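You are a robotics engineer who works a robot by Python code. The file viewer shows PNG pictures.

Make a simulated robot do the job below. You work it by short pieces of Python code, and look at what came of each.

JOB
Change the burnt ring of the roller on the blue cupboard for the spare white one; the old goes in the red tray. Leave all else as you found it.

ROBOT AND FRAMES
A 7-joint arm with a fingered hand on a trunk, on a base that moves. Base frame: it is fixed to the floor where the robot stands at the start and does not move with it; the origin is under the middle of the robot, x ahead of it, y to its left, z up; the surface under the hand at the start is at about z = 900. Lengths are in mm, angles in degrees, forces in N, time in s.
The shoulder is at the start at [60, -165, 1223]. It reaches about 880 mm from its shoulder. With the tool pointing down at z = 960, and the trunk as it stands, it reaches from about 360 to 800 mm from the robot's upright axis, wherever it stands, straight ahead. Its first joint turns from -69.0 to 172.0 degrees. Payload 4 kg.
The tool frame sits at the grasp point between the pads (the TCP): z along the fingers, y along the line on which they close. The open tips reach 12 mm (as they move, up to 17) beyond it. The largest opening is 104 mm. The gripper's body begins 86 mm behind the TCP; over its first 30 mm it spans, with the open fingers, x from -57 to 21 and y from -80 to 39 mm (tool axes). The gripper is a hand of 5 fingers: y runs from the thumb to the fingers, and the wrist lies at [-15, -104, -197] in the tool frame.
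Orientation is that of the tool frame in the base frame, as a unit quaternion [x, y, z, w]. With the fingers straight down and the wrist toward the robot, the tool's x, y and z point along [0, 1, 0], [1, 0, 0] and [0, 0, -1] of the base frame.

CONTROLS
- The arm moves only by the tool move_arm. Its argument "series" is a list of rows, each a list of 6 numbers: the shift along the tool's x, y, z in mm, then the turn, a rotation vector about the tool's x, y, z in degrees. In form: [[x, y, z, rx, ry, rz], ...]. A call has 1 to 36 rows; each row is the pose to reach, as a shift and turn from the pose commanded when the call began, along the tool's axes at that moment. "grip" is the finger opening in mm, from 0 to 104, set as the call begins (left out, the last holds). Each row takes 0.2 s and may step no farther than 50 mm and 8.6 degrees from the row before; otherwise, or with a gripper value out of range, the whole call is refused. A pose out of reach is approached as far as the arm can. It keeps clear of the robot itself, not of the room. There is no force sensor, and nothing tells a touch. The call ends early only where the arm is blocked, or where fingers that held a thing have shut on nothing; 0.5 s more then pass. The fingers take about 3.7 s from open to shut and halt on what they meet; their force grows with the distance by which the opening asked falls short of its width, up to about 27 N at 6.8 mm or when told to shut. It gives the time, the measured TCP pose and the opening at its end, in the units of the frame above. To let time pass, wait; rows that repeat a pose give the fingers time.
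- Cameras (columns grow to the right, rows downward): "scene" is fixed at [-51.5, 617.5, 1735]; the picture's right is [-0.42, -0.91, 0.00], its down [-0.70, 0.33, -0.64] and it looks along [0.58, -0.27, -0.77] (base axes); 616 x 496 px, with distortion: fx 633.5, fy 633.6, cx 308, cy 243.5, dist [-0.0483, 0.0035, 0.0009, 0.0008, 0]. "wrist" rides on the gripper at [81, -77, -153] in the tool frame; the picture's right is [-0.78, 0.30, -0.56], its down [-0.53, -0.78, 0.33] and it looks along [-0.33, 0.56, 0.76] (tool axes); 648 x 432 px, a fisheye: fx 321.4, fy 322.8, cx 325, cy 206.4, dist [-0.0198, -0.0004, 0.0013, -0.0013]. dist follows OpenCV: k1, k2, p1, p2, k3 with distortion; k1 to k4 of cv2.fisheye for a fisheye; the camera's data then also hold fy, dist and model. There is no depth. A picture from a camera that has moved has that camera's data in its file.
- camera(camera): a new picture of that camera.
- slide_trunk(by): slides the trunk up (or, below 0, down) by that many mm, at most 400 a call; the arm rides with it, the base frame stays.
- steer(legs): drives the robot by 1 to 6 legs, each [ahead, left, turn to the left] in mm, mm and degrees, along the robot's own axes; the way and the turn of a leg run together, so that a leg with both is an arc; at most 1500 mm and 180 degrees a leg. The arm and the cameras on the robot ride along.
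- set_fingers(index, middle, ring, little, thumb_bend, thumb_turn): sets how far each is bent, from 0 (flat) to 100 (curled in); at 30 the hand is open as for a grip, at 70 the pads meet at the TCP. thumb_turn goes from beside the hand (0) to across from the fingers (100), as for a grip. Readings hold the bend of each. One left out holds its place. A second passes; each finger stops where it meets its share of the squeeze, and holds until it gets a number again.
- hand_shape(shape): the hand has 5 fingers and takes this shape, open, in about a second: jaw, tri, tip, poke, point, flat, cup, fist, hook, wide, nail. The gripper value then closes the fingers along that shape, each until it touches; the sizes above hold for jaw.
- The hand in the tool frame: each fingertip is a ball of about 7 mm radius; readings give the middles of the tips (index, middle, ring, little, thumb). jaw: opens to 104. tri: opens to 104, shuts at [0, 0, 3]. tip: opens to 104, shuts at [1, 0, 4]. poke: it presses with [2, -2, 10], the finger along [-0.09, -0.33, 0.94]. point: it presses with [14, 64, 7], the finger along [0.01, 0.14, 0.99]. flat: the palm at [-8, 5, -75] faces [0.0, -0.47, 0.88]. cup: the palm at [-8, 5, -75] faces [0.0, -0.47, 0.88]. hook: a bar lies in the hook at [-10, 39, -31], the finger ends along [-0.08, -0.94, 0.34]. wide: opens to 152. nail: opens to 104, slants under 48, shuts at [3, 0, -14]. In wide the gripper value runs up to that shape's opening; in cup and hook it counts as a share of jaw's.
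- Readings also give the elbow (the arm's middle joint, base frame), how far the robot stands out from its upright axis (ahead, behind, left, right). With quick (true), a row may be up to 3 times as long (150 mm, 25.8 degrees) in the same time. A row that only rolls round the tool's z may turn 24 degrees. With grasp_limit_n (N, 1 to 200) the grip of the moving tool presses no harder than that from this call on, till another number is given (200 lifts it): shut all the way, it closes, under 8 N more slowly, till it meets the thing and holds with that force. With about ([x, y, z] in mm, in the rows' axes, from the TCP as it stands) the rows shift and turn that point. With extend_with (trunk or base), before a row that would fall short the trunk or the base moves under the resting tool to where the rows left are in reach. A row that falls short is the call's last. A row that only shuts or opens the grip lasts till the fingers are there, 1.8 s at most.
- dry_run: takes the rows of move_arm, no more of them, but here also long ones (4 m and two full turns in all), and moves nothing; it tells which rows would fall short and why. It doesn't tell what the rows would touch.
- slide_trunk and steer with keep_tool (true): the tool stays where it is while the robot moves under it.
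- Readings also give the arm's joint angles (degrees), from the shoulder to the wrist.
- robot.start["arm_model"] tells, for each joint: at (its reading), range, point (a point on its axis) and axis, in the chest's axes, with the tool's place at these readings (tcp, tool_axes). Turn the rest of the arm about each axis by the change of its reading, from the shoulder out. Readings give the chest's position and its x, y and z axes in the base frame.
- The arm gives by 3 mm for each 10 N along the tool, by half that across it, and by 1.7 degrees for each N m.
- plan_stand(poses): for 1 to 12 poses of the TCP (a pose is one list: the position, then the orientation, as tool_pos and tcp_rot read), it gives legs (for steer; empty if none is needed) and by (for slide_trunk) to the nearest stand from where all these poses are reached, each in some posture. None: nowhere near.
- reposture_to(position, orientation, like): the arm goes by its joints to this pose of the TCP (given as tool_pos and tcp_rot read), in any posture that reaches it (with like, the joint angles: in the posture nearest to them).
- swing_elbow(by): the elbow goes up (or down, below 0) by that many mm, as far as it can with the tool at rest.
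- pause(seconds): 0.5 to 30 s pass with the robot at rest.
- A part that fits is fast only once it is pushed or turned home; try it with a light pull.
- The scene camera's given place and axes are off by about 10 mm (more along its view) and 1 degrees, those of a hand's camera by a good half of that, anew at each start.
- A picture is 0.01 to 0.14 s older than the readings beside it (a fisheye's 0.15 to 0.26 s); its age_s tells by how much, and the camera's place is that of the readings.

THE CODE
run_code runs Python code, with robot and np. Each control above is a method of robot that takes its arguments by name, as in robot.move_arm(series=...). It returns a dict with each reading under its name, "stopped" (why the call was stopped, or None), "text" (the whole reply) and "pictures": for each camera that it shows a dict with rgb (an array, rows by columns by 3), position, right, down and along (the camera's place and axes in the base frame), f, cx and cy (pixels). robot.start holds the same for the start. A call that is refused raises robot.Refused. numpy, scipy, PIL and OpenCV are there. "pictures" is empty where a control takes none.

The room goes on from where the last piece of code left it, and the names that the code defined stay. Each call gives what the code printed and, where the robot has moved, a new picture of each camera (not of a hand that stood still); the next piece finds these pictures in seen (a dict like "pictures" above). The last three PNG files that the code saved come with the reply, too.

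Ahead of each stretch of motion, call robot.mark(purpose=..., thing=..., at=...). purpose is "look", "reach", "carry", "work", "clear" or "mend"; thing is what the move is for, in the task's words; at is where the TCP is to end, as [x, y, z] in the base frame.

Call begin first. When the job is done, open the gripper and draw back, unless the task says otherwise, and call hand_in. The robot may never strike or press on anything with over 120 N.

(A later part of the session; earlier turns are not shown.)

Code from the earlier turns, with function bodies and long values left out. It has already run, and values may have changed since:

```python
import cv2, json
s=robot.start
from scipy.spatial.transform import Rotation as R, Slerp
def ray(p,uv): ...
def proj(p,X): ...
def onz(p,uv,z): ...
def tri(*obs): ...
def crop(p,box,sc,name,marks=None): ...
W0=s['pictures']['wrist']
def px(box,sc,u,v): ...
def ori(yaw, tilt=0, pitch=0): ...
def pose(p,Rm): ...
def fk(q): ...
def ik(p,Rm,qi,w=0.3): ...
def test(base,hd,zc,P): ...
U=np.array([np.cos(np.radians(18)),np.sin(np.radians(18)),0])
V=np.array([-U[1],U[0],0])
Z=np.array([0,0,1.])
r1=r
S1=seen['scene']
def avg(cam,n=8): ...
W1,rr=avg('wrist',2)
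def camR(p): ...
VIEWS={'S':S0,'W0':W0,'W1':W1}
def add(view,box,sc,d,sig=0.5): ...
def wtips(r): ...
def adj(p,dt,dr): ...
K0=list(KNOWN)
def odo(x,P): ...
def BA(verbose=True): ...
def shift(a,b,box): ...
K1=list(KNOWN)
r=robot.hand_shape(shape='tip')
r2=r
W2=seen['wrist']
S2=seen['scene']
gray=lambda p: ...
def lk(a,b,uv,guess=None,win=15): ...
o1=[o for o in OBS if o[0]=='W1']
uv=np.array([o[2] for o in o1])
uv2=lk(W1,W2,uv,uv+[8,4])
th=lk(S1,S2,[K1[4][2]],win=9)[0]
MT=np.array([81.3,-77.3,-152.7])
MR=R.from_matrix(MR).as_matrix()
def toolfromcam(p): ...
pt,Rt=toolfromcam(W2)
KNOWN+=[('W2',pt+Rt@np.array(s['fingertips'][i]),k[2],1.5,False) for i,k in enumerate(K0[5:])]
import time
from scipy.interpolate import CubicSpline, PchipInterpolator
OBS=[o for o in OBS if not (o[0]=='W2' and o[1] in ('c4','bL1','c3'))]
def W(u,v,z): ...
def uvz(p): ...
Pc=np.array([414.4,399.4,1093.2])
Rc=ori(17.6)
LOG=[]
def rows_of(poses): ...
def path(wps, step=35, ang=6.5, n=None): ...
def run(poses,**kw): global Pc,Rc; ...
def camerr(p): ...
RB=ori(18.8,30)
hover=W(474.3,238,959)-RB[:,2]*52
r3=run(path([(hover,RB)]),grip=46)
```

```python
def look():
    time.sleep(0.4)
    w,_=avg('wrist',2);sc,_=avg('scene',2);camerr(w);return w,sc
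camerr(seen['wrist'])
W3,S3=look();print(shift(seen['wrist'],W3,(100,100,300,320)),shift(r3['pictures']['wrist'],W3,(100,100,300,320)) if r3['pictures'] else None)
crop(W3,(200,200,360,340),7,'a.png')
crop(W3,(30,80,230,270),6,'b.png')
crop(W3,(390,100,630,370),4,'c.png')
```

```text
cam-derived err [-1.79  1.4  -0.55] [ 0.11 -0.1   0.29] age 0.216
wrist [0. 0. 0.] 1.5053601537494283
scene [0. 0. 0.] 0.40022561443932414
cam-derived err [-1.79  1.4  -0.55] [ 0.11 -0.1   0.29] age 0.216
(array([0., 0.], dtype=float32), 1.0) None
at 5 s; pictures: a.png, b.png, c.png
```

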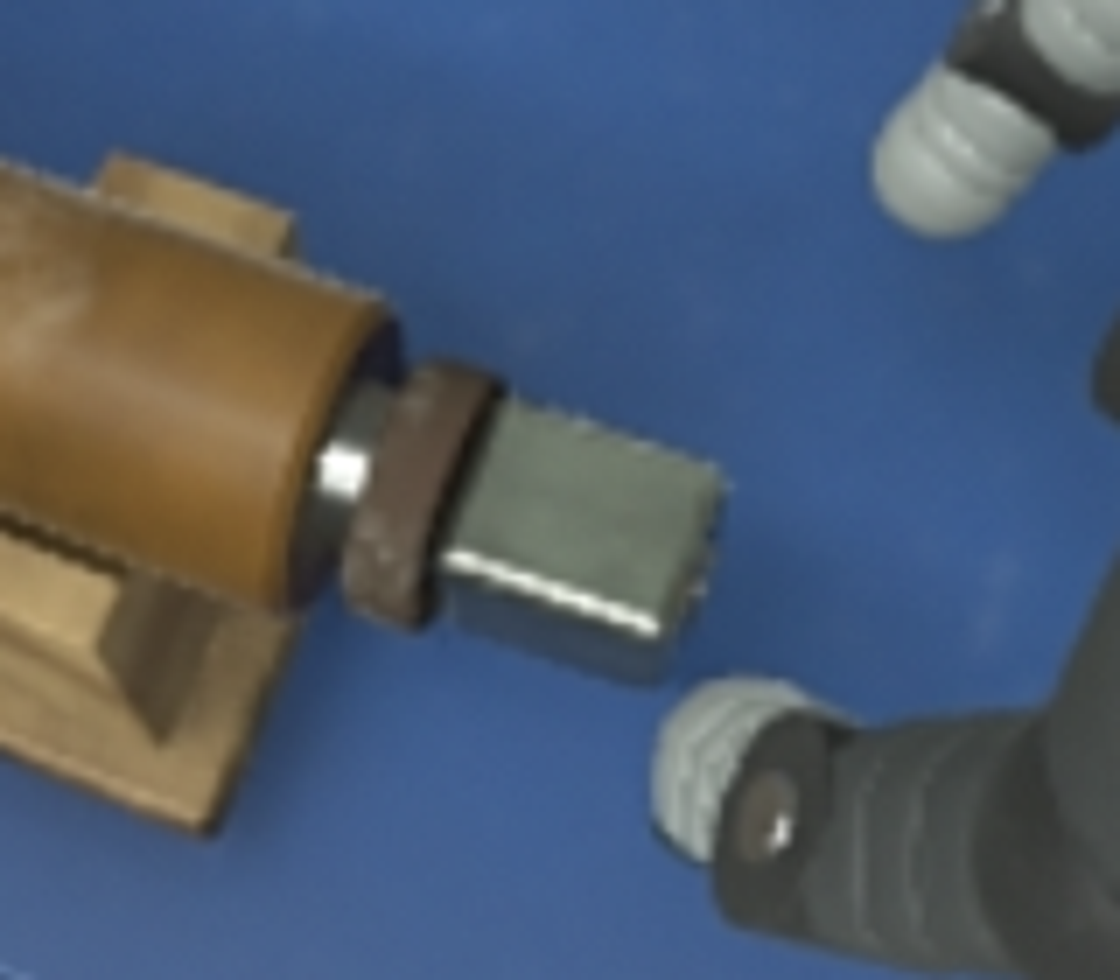

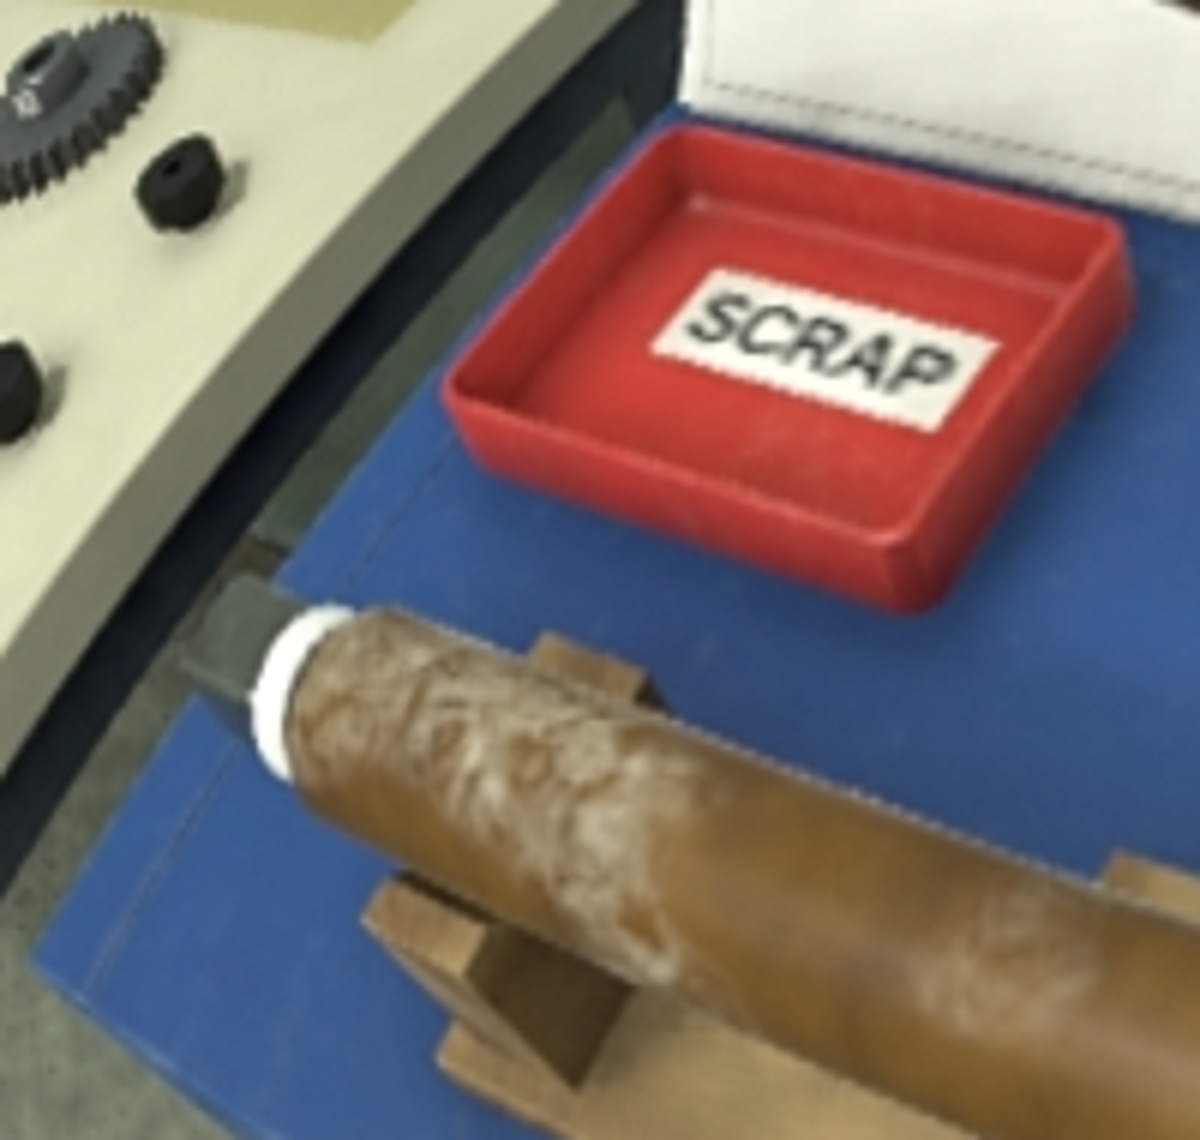

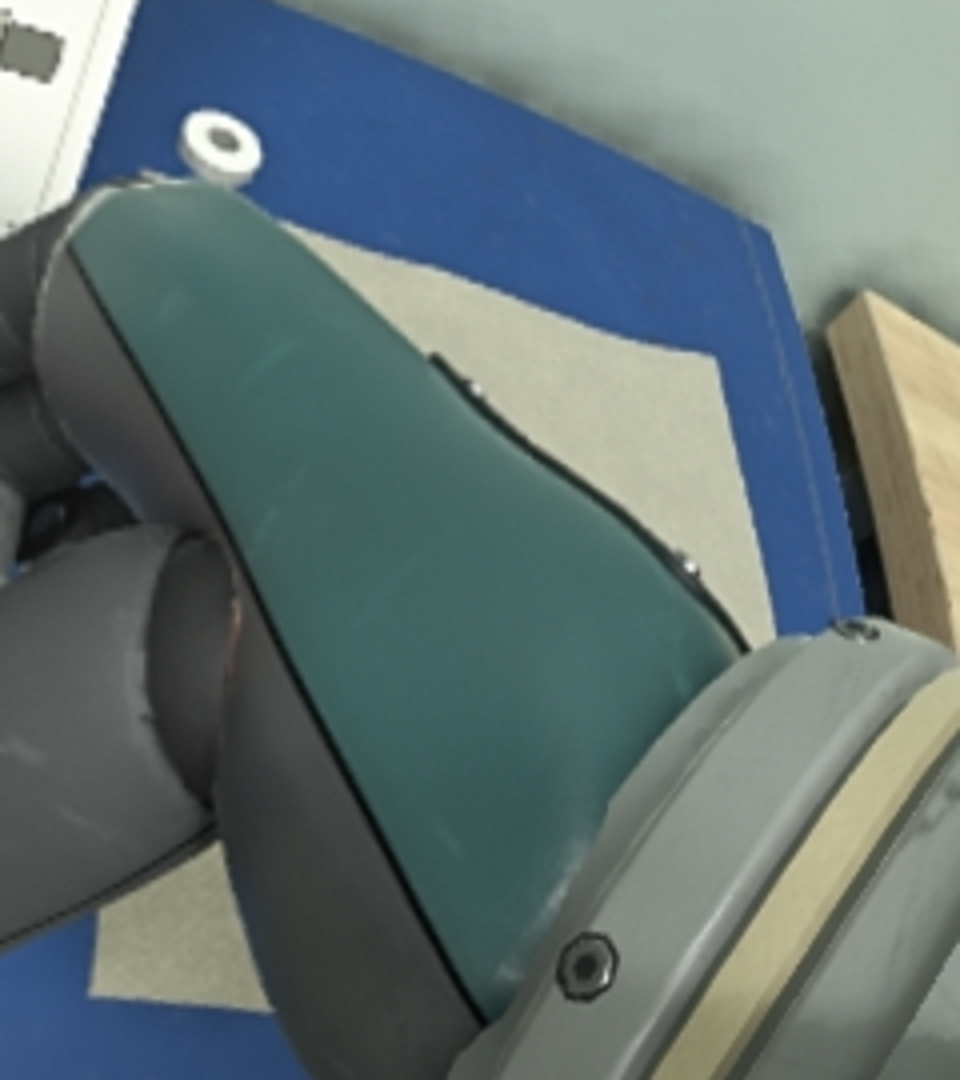

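```python
crop(W2,(140,250,280,370),8,'a.png')
crop(W2,(0,60,190,300),5,'b.png')
crop(S3,(310,250,400,350),11,'c.png')
```

```text
at 5 s; pictures: a.png, b.png, c.png
```

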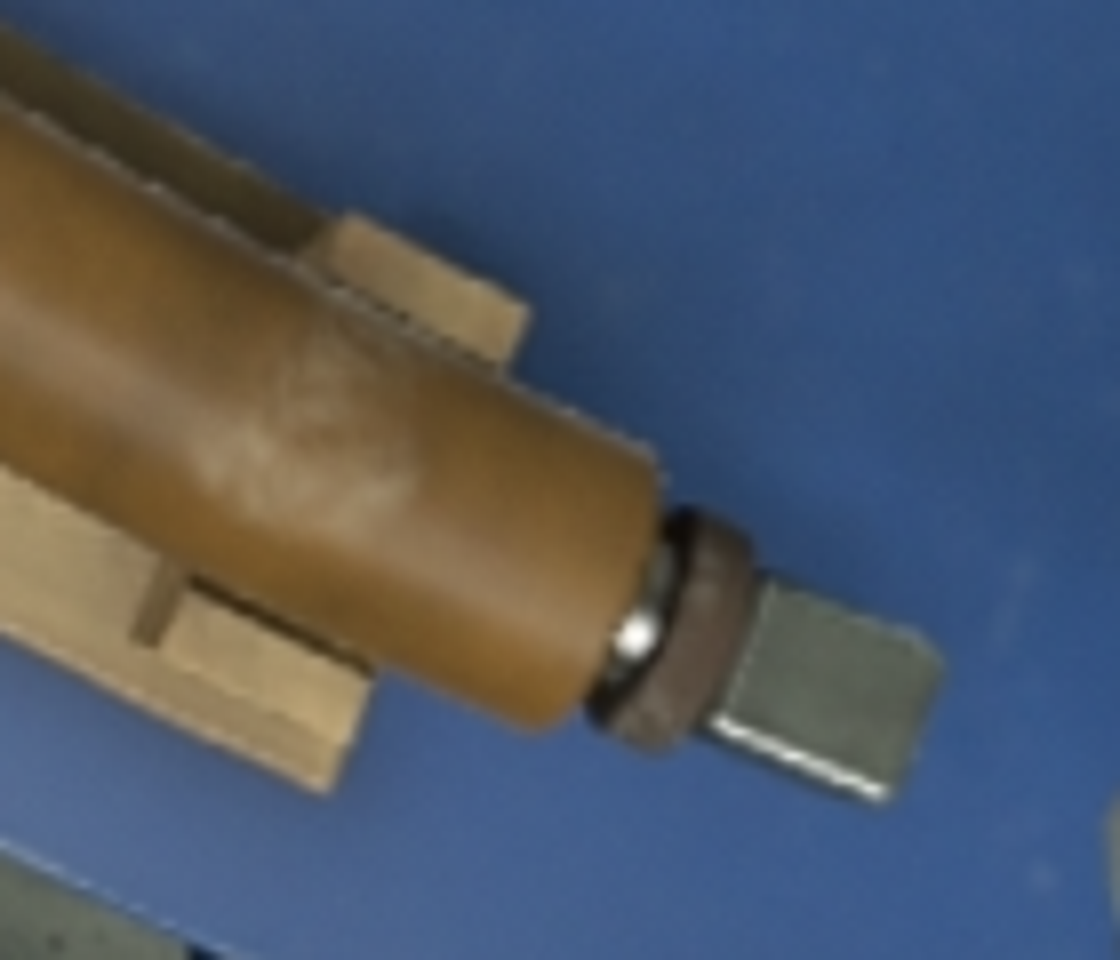

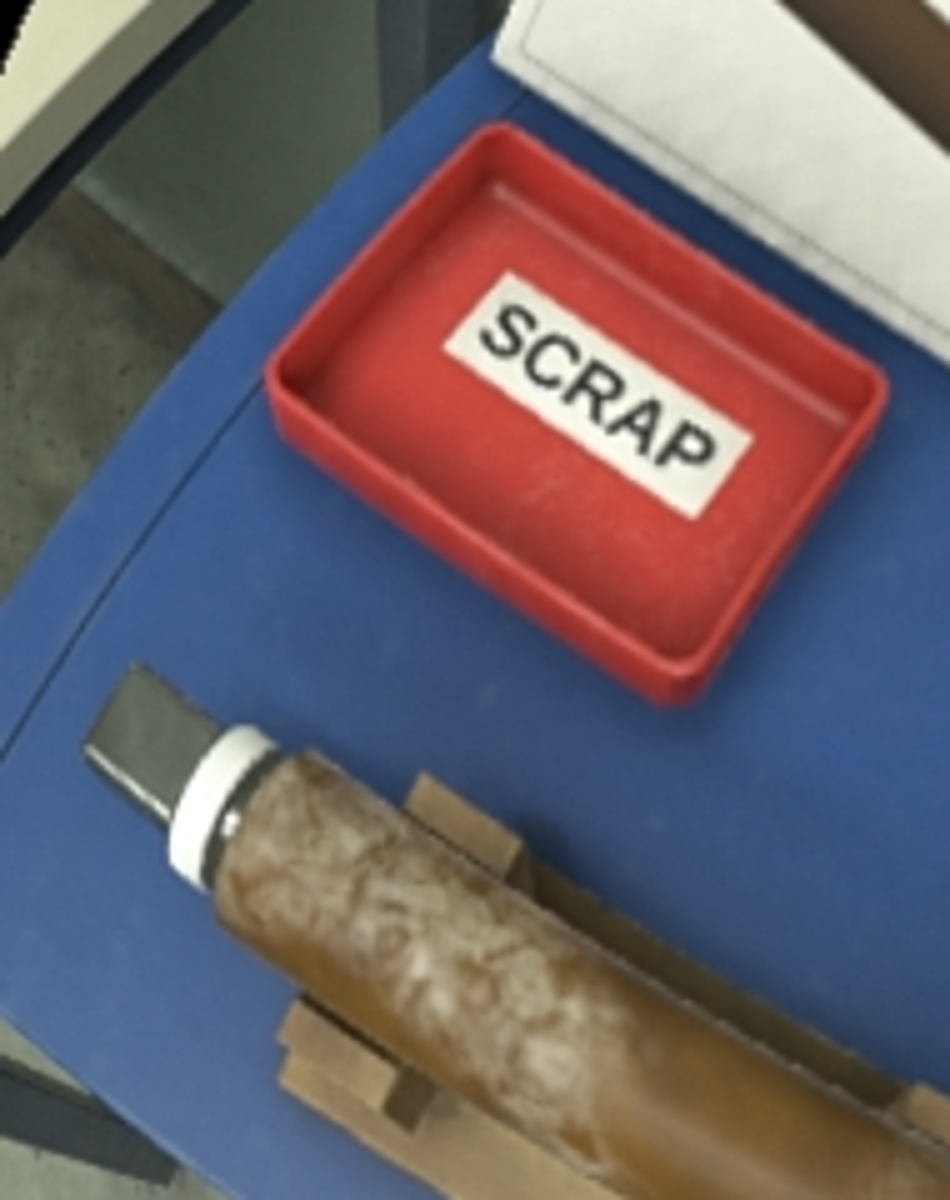

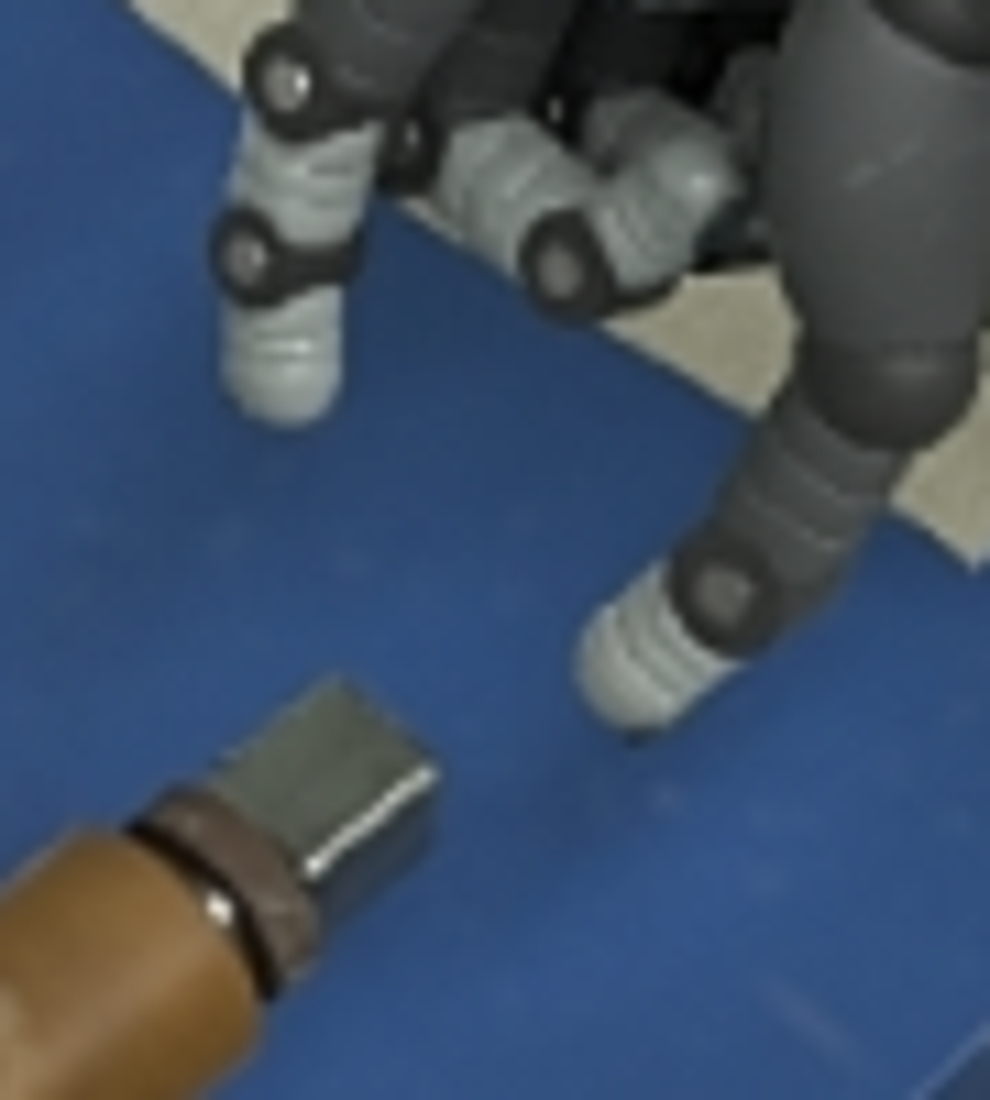

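```python
OBS=[o for o in OBS if not (o[0]=='W2' and o[1] not in ('sheet','sheetT'))]
add('W2',(140,250),8,{'bR1':(946,650),'bR2':(888,799),'bR3':(712,720),'cr2':(330,798),'crb':(352,210),'crb2':(534,305),'crc':(190,592)},0.6)
add('W2',(0,60),5,{'l1':(509,271),'l2':(753,436),'l3':(695,521),'l4':(444,345),'sheetL':(490,57),'bL1':(136,661),'bL2':(85,748),'cra':(423,772),'cra2':(523,840),'cr1':(276,1079)},0.5)
add('S',(180,290),6,{'cr1':(450,922),'crc':(815,478)},0.6)
OBS=[o for o in OBS if o[1]!='crc']
VIEWS['W3']=W3
add('W3',(200,200),7,{'bR1':(722,465),'bR2':(660,630),'bR3':(445,556),'cr2':(207,826),'crb':(115,150),'crb2':(296,214)},0.6)
add('W3',(30,80),6,{'l1':(716,265),'l2':(1001,344),'l3':(936,433),'l4':(650,349),'sheetL':(678,101),'cra':(548,630),'cra2':(648,672),'cr1':(437,1057)},0.5)
add('W3',(390,100),4,{'ring':(223,141),'c2':(717,356),'c4':(89,995),'k1':(771,231),'tab':(865,290)},0.5)
pt,Rt=toolfromcam(W3);t3=pt+np.array(r3['fingertips'])@Rt.T
KNOWN+=[('S',t3[0],px((310,250),11,282,370),0.6,False),('S',t3[4],px((310,250),11,638,668),0.6,False),('W3',t3[0],px((200,200),7,946,165),0.7,False),('W3',t3[4],px((200,200),7,750,774),0.7,False)]
xb,C,X=BA()
```

```text
S {}
W0 {}
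W2 {}
W3 {'sheetL': (0.7, 0.7)}
known S [0.56 0.95]
known S [-1.69 -0.02]
known S [-0.34  0.55]
known S [-2.06 -1.44]
known W2 [0.23 0.31]
known W2 [ 0.21 -1.55]
known W2 [-0.15  0.31]
known S [0.61 0.3 ]
known S [ 0.63 -0.64]
known W3 [-0.6  0.5]
known W3 [-0.03 -0.36]
scene [-6.42 -4.71 24.3  -0.7   0.23 -0.97] wrist [-1.59 -2.16 -4.79 -1.08  0.63  0.04] sd [0.72 0.99 1.19 0.23 0.2  0.21] top 899.850705428077 1.8334749597332833 odo [-1.23 -2.3   0.11]
[[-0.07 -0.02  0.02  0.01 -0.    0.  ]
 [-0.06  0.36 -0.46 -0.03 -0.07 -0.07]
 [ 0.11 -0.36  0.38  0.01  0.09  0.07]]
bL1 [305.09 600.57 968.43] uv [475.74 476.9 ] [1.29 1.59 2.07]
bL2 [287.96 594.66 967.49] uv [457.63 476.57] [1.26 1.58 2.06]
bR1 [385.51 365.23 968.09] uv [479.5  228.22] [0.78 0.47 1.67]
bR2 [367.66 359.54 967.66] uv [460.77 228.33] [0.7  0.47 1.67]
bR3 [360.48 381.12 967.51] uv [460.61 251.07] [0.7  0.51 1.59]
c1 [642.94 355.53 900.68] uv [721.34 139.45] [2.4  1.62 2.02]
c2 [748.92 118.61 901.2 ] uv [ 748.92 -118.62] [2.81 2.71 2.  ]
c3 [508.7   13.37 900.87] uv [ 487.94 -144.49] [1.92 2.54 2.01]
c4 [402.16 251.69 900.94] uv [460.26 115.1 ] [0.89 1.02 2.02]
cr1 [278.9  539.26 910.8 ] uv [431.89 426.68] [1.15 1.33 1.78]
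cr2 [326.87 397.53 909.8 ] uv [433.71 277.06] [0.81 0.69 1.99]
cra [340.72 552.24 953.76] uv [494.69 419.92] [1.14 1.23 1.58]
cra2 [348.19 530.05 953.62] uv [494.94 396.51] [1.08 1.11 1.56]
crb [376.42 448.06 953.18] uv [496.46 309.81] [0.9  0.74 1.59]
crb2 [384.36 425.44 952.95] uv [497.02 285.85] [0.87 0.65 1.63]
k1 [876.84  85.76 899.59] uv [ 860.42 -189.4 ] [3.7  3.39 2.04]
k2 [455.18 -60.85 899.41] uv [ 414.1  -198.52] [2.09 2.89 2.04]
l1 [430.37 660.4  902.73] uv [613.38 495.09] [1.89 1.85 1.94]
l2 [456.22 584.34 902.51] uv [614.46 414.76] [1.71 1.41 1.91]
l3 [431.54 575.64 902.51] uv [588.3  414.12] [1.57 1.35 1.88]
l4 [405.81 652.49 902.14] uv [587.58 495.15] [1.77 1.82 1.93]
ring [672.47 338.15 906.48] uv [744.05 113.79] [2.67 1.54 2.25]
sheet [582.63 362.43 901.48] uv [666.11 164.65] [2.03 1.31 2.01]
sheetL [458.69 723.86 902.5 ] uv [659.92 546.69] [2.29 2.26 2.1 ]
sheetT [ 713.69  406.92 1135.95] uv [804.51 166.46] [3.88 1.52 1.98]
tab [898.84  13.34 899.02] uv [ 858.97 -265.07] [4.31 3.94 2.81]
at 5 s; pictures: none, as the robot has not moved
```

```python
Pc=Pc+W(-1.4,1.2,-0.8);Rc=Rc@R.from_rotvec([.1,-.12,.22],degrees=True).as_matrix()
PIN=np.array([0,-0.9,3.6])
GB=W(470.1,239.3,958)-RB@PIN
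robot.mark(purpose='reach',thing='end block at the burnt ring of the roller',at=GB.tolist())
r4=run(path([(GB,RB)],step=20),grip=34)
W4,S4=look()
crop(W4,(220,190,380,330),7,'a.png')
crop(S4,(300,270,390,360),11,'c.png')
```

```text
t 6.7 stopped None cmd [471.03 237.51 961.12] err [-0.47  0.11  1.18] [-0.06  0.25  0.15] gap 34.1 tips [0.3, 24.8, 3.7] [0.8, -25.2, 2.5] q [46.4, 53.9, -60.1, 129.1, 40.4, -60.4, 80.8] trunk [-718.0, 192.0]
wrist [0. 0. 0.] 1.321116255144033
scene [0. 0. 0.] 0.39948811269375784
cam-derived err [-0.39 -0.31  0.49] [-0.08  0.3   0.18] age 0.196
at 7 s; pictures: scene, wrist, a.png, c.png
```

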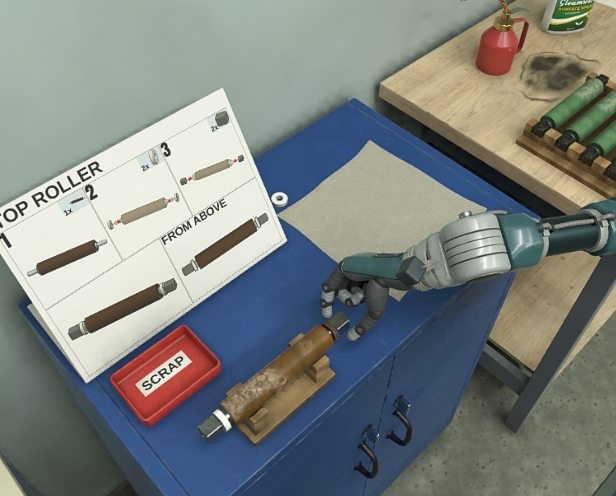

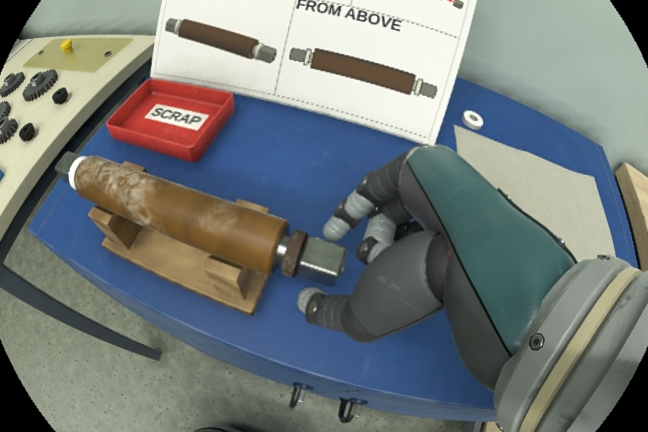

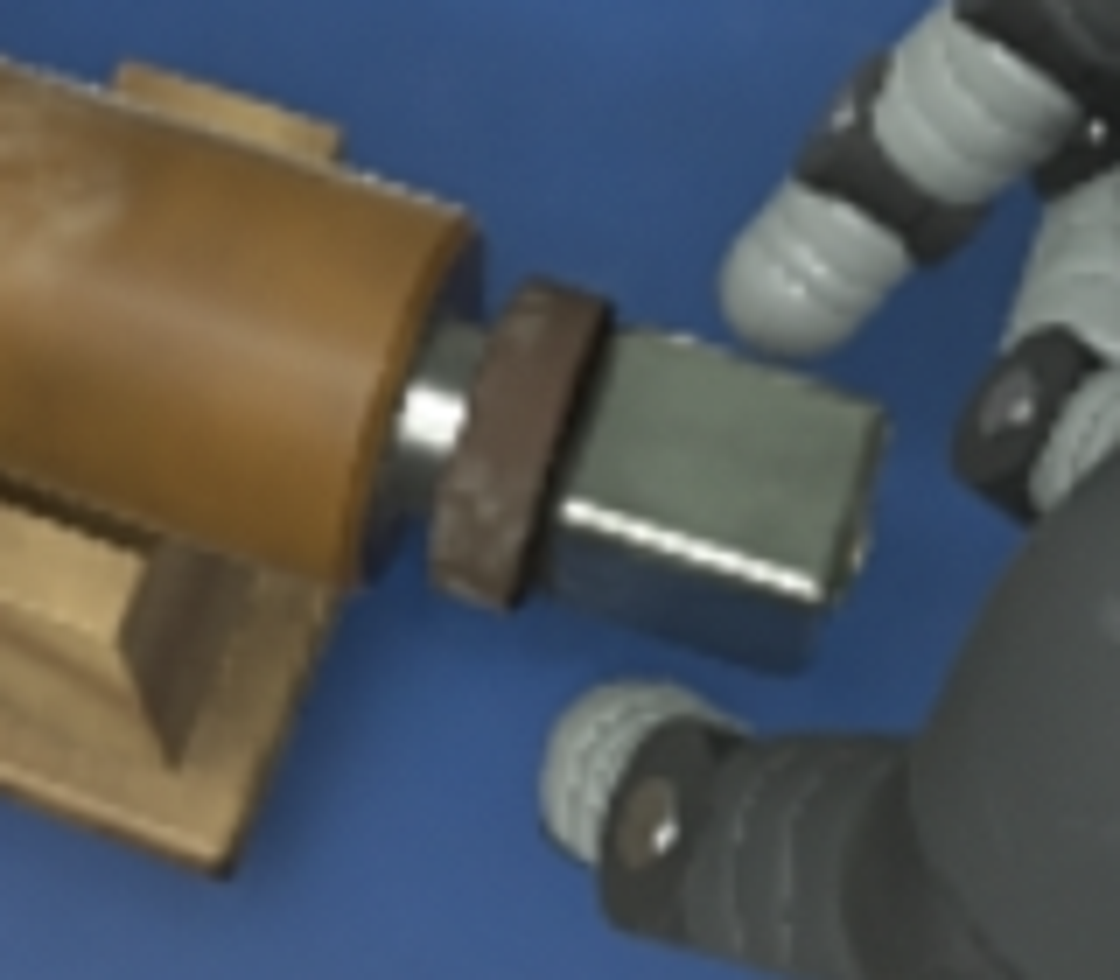

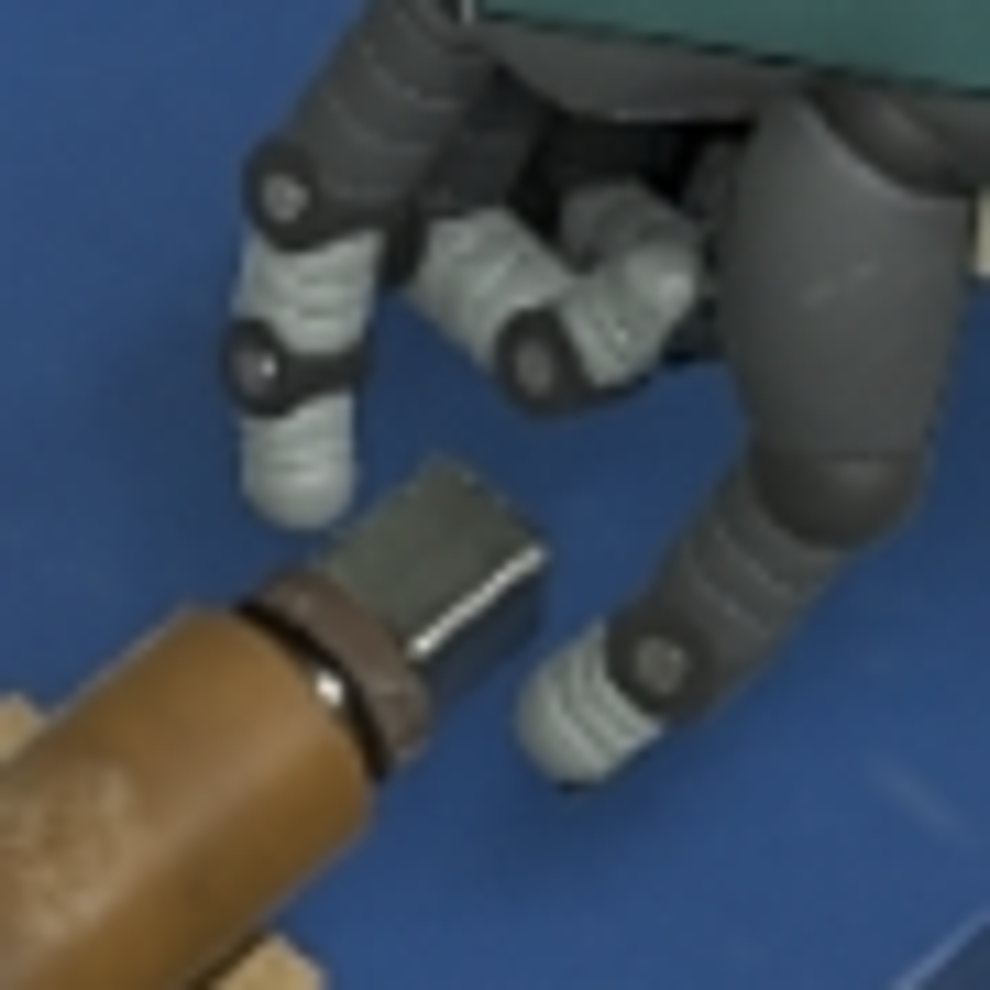

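```python
def planetrack(src,Csrc,dst,Cdst,Xp,n=Z,half=14,res=0.5):
    # matches a patch round Xp (on a plane with normal n) from src to dst; returns the pixel of Xp in dst
    a=np.cross(n,V);a/=np.linalg.norm(a);b=np.cross(n,a)
    g=np.arange(-half,half+1e-6,res);G=Xp+g[None,:,None]*a+g[:,None,None]*b
    def samp(p,Cc):
        m=proj(Cc,G.reshape(-1,3)).reshape(len(g),len(g),2).astype(np.float32)
        return cv2.remap(gray(p).astype(np.float32),m[...,0],m[...,1],cv2.INTER_CUBIC)
    w=np.eye(2,3,dtype=np.float32)
    cc,w=cv2.findTransformECC(samp(src,Csrc),samp(dst,Cdst),w,cv2.MOTION_TRANSLATION,(3,100,1e-6),None,5)
    return proj(Cdst,Xp+w[0,2]*a+w[1,2]*b)[0],cc
def autoadd(name,p,keys,srcs=('W3','W2','W0','S'),mincc=0.97):
    VIEWS[name]=p;Cn=adj(p,xb[6:9],xb[9:12])
    for k in keys:
        u=proj(Cn,X[k])[0]
        if not(8<u[0]<640 and 8<u[1]<424): continue
        for sv in srcs:
            o=[o for o in OBS if o[0]==sv and o[1]==k]
            if not o: continue
            try: uv,cc=planetrack(VIEWS[sv],C[sv],p,Cn,onz(C[sv],o[0][2],X[k][2]))
            except cv2.error: continue
            if cc>mincc and np.linalg.norm(uv-u)<6:
                OBS.append((name,k,uv,0.4));print(k,sv,(uv-u).round(1),round(cc,3),end='; ');break
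    print()
FLAT=['l1','l2','l3','l4','c1','c2','c3','c4','ring','cr1','cr2']
autoadd('W4',W4,FLAT)
add('W4',(220,190),7,{'bR1':(886,405),'bR2':(820,591),'bR3':(562,508),'crb':(126,60),'crb2':(342,127)},0.6)
pt,Rt=toolfromcam(W4);t4=pt+np.array(r4['fingertips'])@Rt.T
KNOWN+=[('S',t4[0],px((300,270),11,298,473),0.6,False),('S',t4[4],px((300,270),11,577,722),0.6,False),('W4',t4[0],px((220,190),7,791,287),0.8,False),('W4',t4[4],px((220,190),7,633,776),0.8,False)]
xb,C,X=BA()
print(uvz(t4[0]),uvz(t4[4]))
for a,b in ((-4,-2),(-3,-1)): print(uvz(tri((C['S'],KNOWN[a][2]),(C['W4'],KNOWN[b][2]))[0]))
o,d=ray(C['W4'],px((220,190),7,795,676));uu=X['bR2']@U;print(uvz(o+d*(uu-o@U)/(d@U)))
```

```text
l1 W3 [ 0.5 -0.6] 0.997; l2 W3 [ 0.8 -0.2] 0.991; l3 W3 [ 0.8 -0.5] 0.995; l4 W3 [ 0.6 -0.4] 0.993; c1 W0 [-2.1 -1.9] 0.995; c2 W3 [-1.3 -1.7] 0.98; ring W3 [-1.2 -1.2] 0.981; cr2 W3 [ 3.1 -2.9] 0.975; 
S {'c1': (-0.9, -0.0)}
W0 {}
W2 {'cr2': (0.9, -0.8)}
W3 {'cr2': (1.0, -0.6), 'sheetL': (0.7, 0.7)}
W4 {'cr2': (-0.7, 0.5)}
known S [0.53 1.28]
known S [-1.54  0.15]
known S [-0.31  0.86]
known S [-1.87 -1.42]
known W2 [-0.33  0.58]
known W2 [-0.31 -1.32]
known W2 [-0.59  0.47]
known S [1.09 0.65]
known S [ 1.28 -0.48]
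known W3 [-0.84  1.34]
known W3 [-0.02  0.91]
known S [-0.18  0.19]
known S [-0.12 -0.62]
known W4 [ 0.57 -2.3 ]
known W4 [ 0.1  -2.02]
scene [-3.63 -1.88 25.53 -0.47  0.03 -0.63] wrist [-2.29 -1.31 -4.53 -0.79  0.85  0.28] sd [0.6  0.82 1.09 0.19 0.17 0.19] top 900.6669367275198 1.5433705869878942 odo [-3.37  1.64 -0.15]
[[-0.13  0.02  0.05 -0.01 -0.02 -0.  ]
 [-0.05  0.37 -0.26 -0.03 -0.03 -0.03]
 [ 0.34 -0.34  1.06  0.1   0.06 -0.01]
 [-0.16 -0.05 -0.6  -0.05  0.01  0.05]]
bL1 [307.02 600.91 968.27] uv [477.68 476.63] [1.19 1.32 1.92]
bL2 [289.91 595.05 967.18] uv [459.6  476.34] [1.16 1.3  1.9 ]
bR1 [386.7  365.56 967.12] uv [480.74 228.18] [0.72 0.37 1.48]
bR2 [368.76 360.19 967.38] uv [462.01 228.61] [0.62 0.36 1.46]
bR3 [361.77 381.63 967.1 ] uv [461.99 251.16] [0.6  0.41 1.37]
c1 [644.63 357.12 901.59] uv [723.44 140.43] [2.12 1.32 1.75]
c2 [749.57 118.89 902.06] uv [ 749.62 -118.56] [2.37 2.45 1.71]
c3 [508.04  15.38 901.68] uv [ 487.93 -142.36] [1.74 2.19 1.76]
c4 [402.78 252.88 901.69] uv [461.21 116.03] [0.81 0.9  1.76]
cr1 [281.11 539.97 910.4 ] uv [434.21 426.67] [1.01 1.09 1.57]
cr2 [329.63 398.1  908.86] uv [436.52 276.76] [0.68 0.58 1.86]
cra [342.57 552.62 953.71] uv [496.57 419.71] [1.03 1.01 1.43]
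cra2 [349.97 530.45 953.56] uv [496.75 396.34] [0.97 0.91 1.42]
crb [377.81 448.56 953.06] uv [497.93 309.86] [0.77 0.62 1.3 ]
crb2 [385.56 426.03 953.11] uv [498.34 286.03] [0.75 0.55 1.35]
k1 [878.04  85.03 900.65] uv [ 861.34 -190.47] [3.21 3.06 1.79]
k2 [454.22 -58.04 900.21] uv [ 414.06 -195.56] [1.91 2.47 1.79]
l1 [433.   660.67 903.65] uv [615.97 494.53] [1.66 1.51 1.63]
l2 [458.69 584.55 902.92] uv [616.88 414.2 ] [1.48 1.15 1.59]
l3 [433.87 575.91 903.03] uv [590.6  413.65] [1.35 1.1  1.55]
l4 [408.37 652.79 902.82] uv [590.11 494.64] [1.56 1.47 1.61]
ring [673.66 338.4  907.71] uv [745.26 113.66] [2.32 1.39 1.89]
sheet [583.99 362.76 902.66] uv [667.51 164.54] [1.77 1.19 1.76]
sheetL [461.42 724.13 903.48] uv [662.6 546.1] [2.06 1.86 1.86]
sheetT [ 713.08  406.05 1138.01] uv [803.65 165.82] [3.54 1.45 1.86]
tab [899.55  12.53 900.27] uv [ 859.4  -266.06] [3.95 3.57 2.64]
[495.41 239.59 958.55] [445.42 238.89 959.86]
[494.81 239.32 958.12]
[444.99 238.66 958.17]
[462.01 228.15 946.49]
at 7 s; pictures: none, as the robot has not moved
```

```python
GB=GB+W(0.9,0.3,-0.8)
r5=run([(GB,RB)]*2,grip=0,grasp_limit_n=16)
W5,S5=look()
crop(W5,(220,190,380,330),7,'a.png')
crop(S5,(300,270,390,360),11,'c.png')
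print(shift(S4,S5,(195,370,290,445)))
```

```text
t 7.5 stopped None cmd [471.93 237.81 960.32] err [ 0.35 -1.07  1.88] [-0.06  0.25  0.15] gap 19.4 tips [-0.2, 17.4, 4.1] [0.9, -17.3, 2.6] q [46.4, 53.7, -60.1, 128.8, 40.4, -60.4, 80.7] trunk [-718.0, 192.0]
wrist [0. 0. 0.] 7.5244645204618195
scene [0. 0. 0.] 0.3990800865800866
cam-derived err [0.74 1.4  1.94] [-0.16  0.35  0.25] age 0.193
(array([0., 0.], dtype=float32), 1.0)
at 7 s; pictures: scene, wrist, a.png, c.png
```

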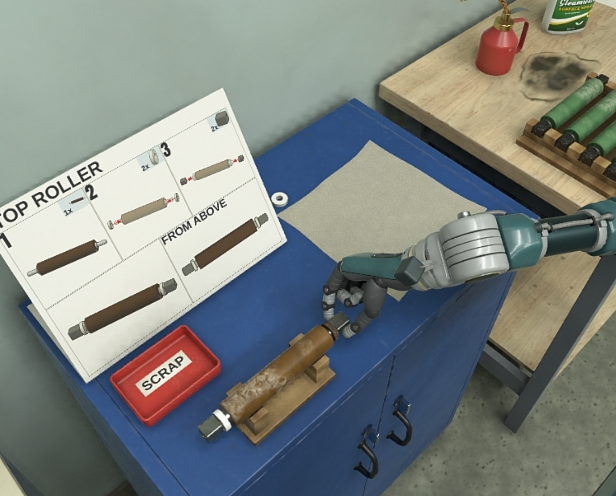

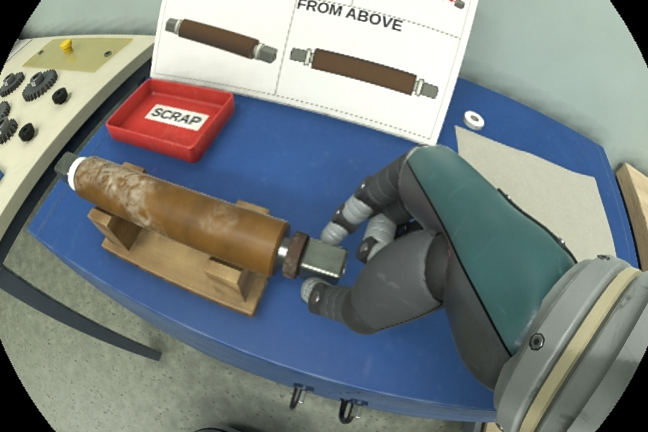

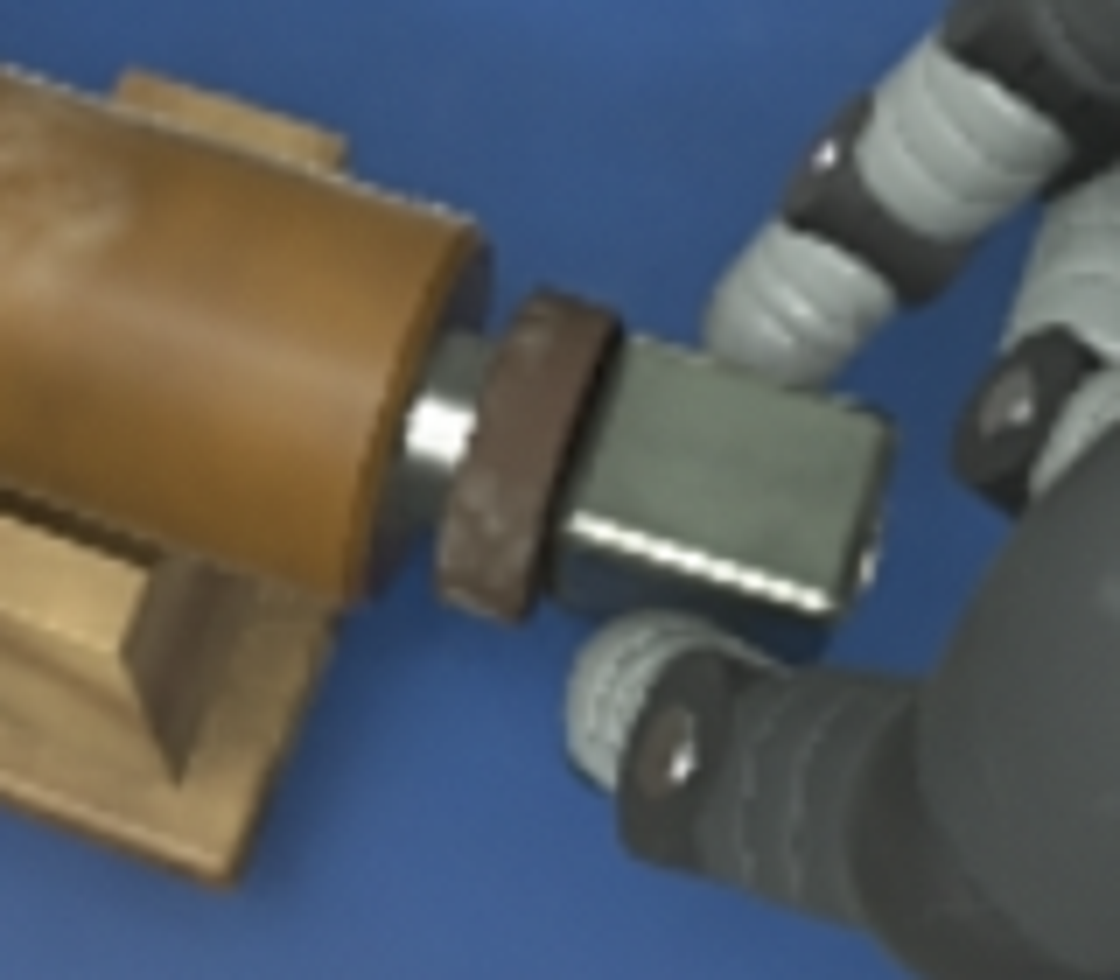

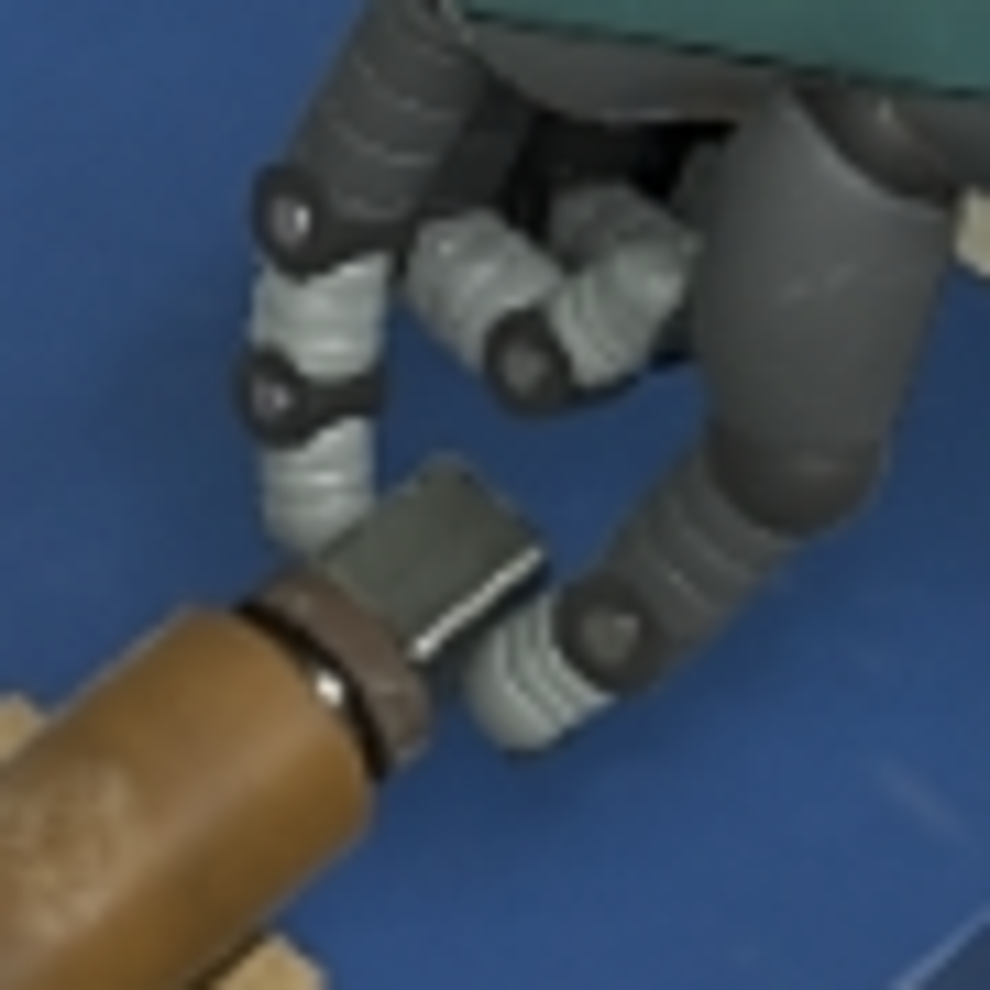

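```python
A=ori(18.8)[:,0]  # along the axle, toward the roller
robot.mark(purpose='work',thing='end block: pull it off the axle',at=(GB-A*34).tolist())
r6=run([(GB-A*d,RB) for d in (1.5,4,7,9.5,10.5)])
W6,S6=look()
crop(W6,(200,190,380,330),6,'a.png')
crop(S6,(300,270,390,360),11,'c.png')
print(shift(S4,S6,(195,405,235,445)),shift(S4,S6,(240,420,290,450)))
```

```text
t 9.0 stopped None cmd [472.07 227.31 960.32] err [-0.58 -0.09  1.18] [-0.06  0.25  0.15] gap 14.3 tips [0.0, 15.0, 4.5] [-0.1, -16.7, 3.0] q [46.0, 55.6, -59.6, 128.8, 41.6, -58.8, 79.7] trunk [-718.0, 192.0]
wrist [0. 0. 0.] 4.332663537379973
scene [0. 0. 0.] 0.3992557341851697
cam-derived err [0.01 0.35 1.17] [-0.12  0.34  0.15] age 0.187
(array([-0.  ,  0.03], dtype=float32), 0.999) (array([ 0.  , -0.01], dtype=float32), 1.0)
at 9 s; pictures: scene, wrist, a.png, c.png
```

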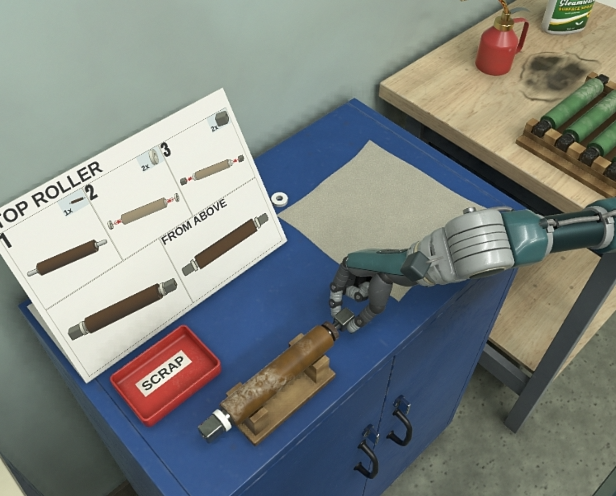

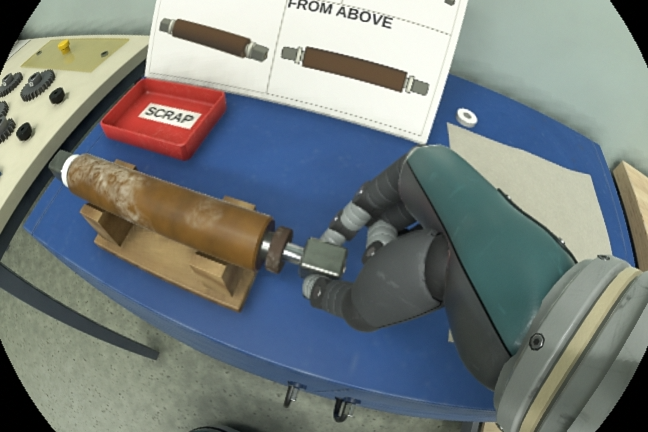

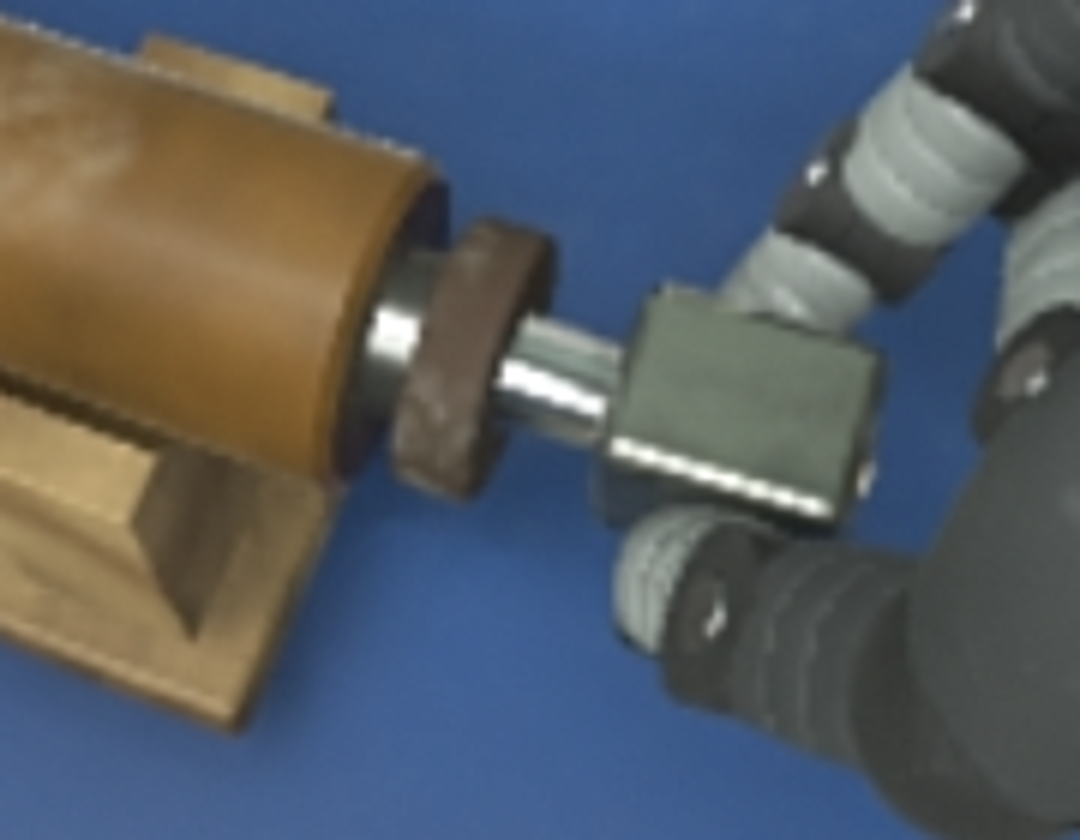

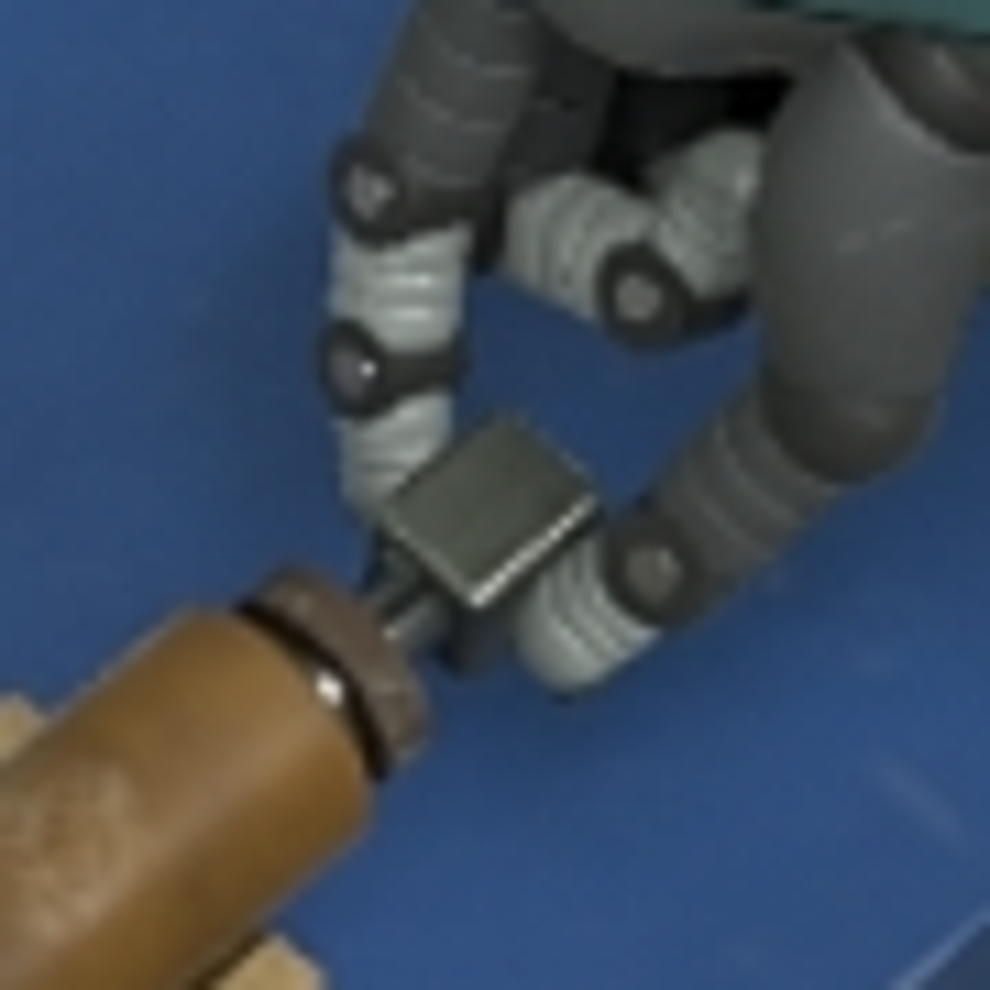

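```python
r7=run([(GB-A*d,RB) for d in (13,17,21,25,28,29)])
W7,S7=look()
crop(W7,(190,190,380,330),6,'a.png')
crop(S7,(305,265,395,355),11,'c.png')
print(shift(S4,S7,(195,405,235,445)),shift(W6,W7,(305,240,345,275)))
```

```text
t 11.1 stopped None cmd [472.33 208.82 960.32] err [-0.52  1.27  0.48] [-0.06  0.25  0.15] gap 14.3 tips [0.0, 15.0, 4.5] [-0.1, -16.7, 3.0] q [45.3, 58.9, -58.8, 128.9, 43.8, -56.2, 77.9] trunk [-718.0, 192.0]
wrist [0. 0. 0.] 0.6117463753619875
scene [0. 0. 0.] 0.39967085166177907
cam-derived err [-0.3   2.24  0.37] [-0.14  0.28  0.17] age 0.196
(array([0.  , 0.02], dtype=float32), 0.999) (array([ 0.08, -0.16], dtype=float32), 0.987)
at 11 s; pictures: scene, wrist, a.png, c.png
```

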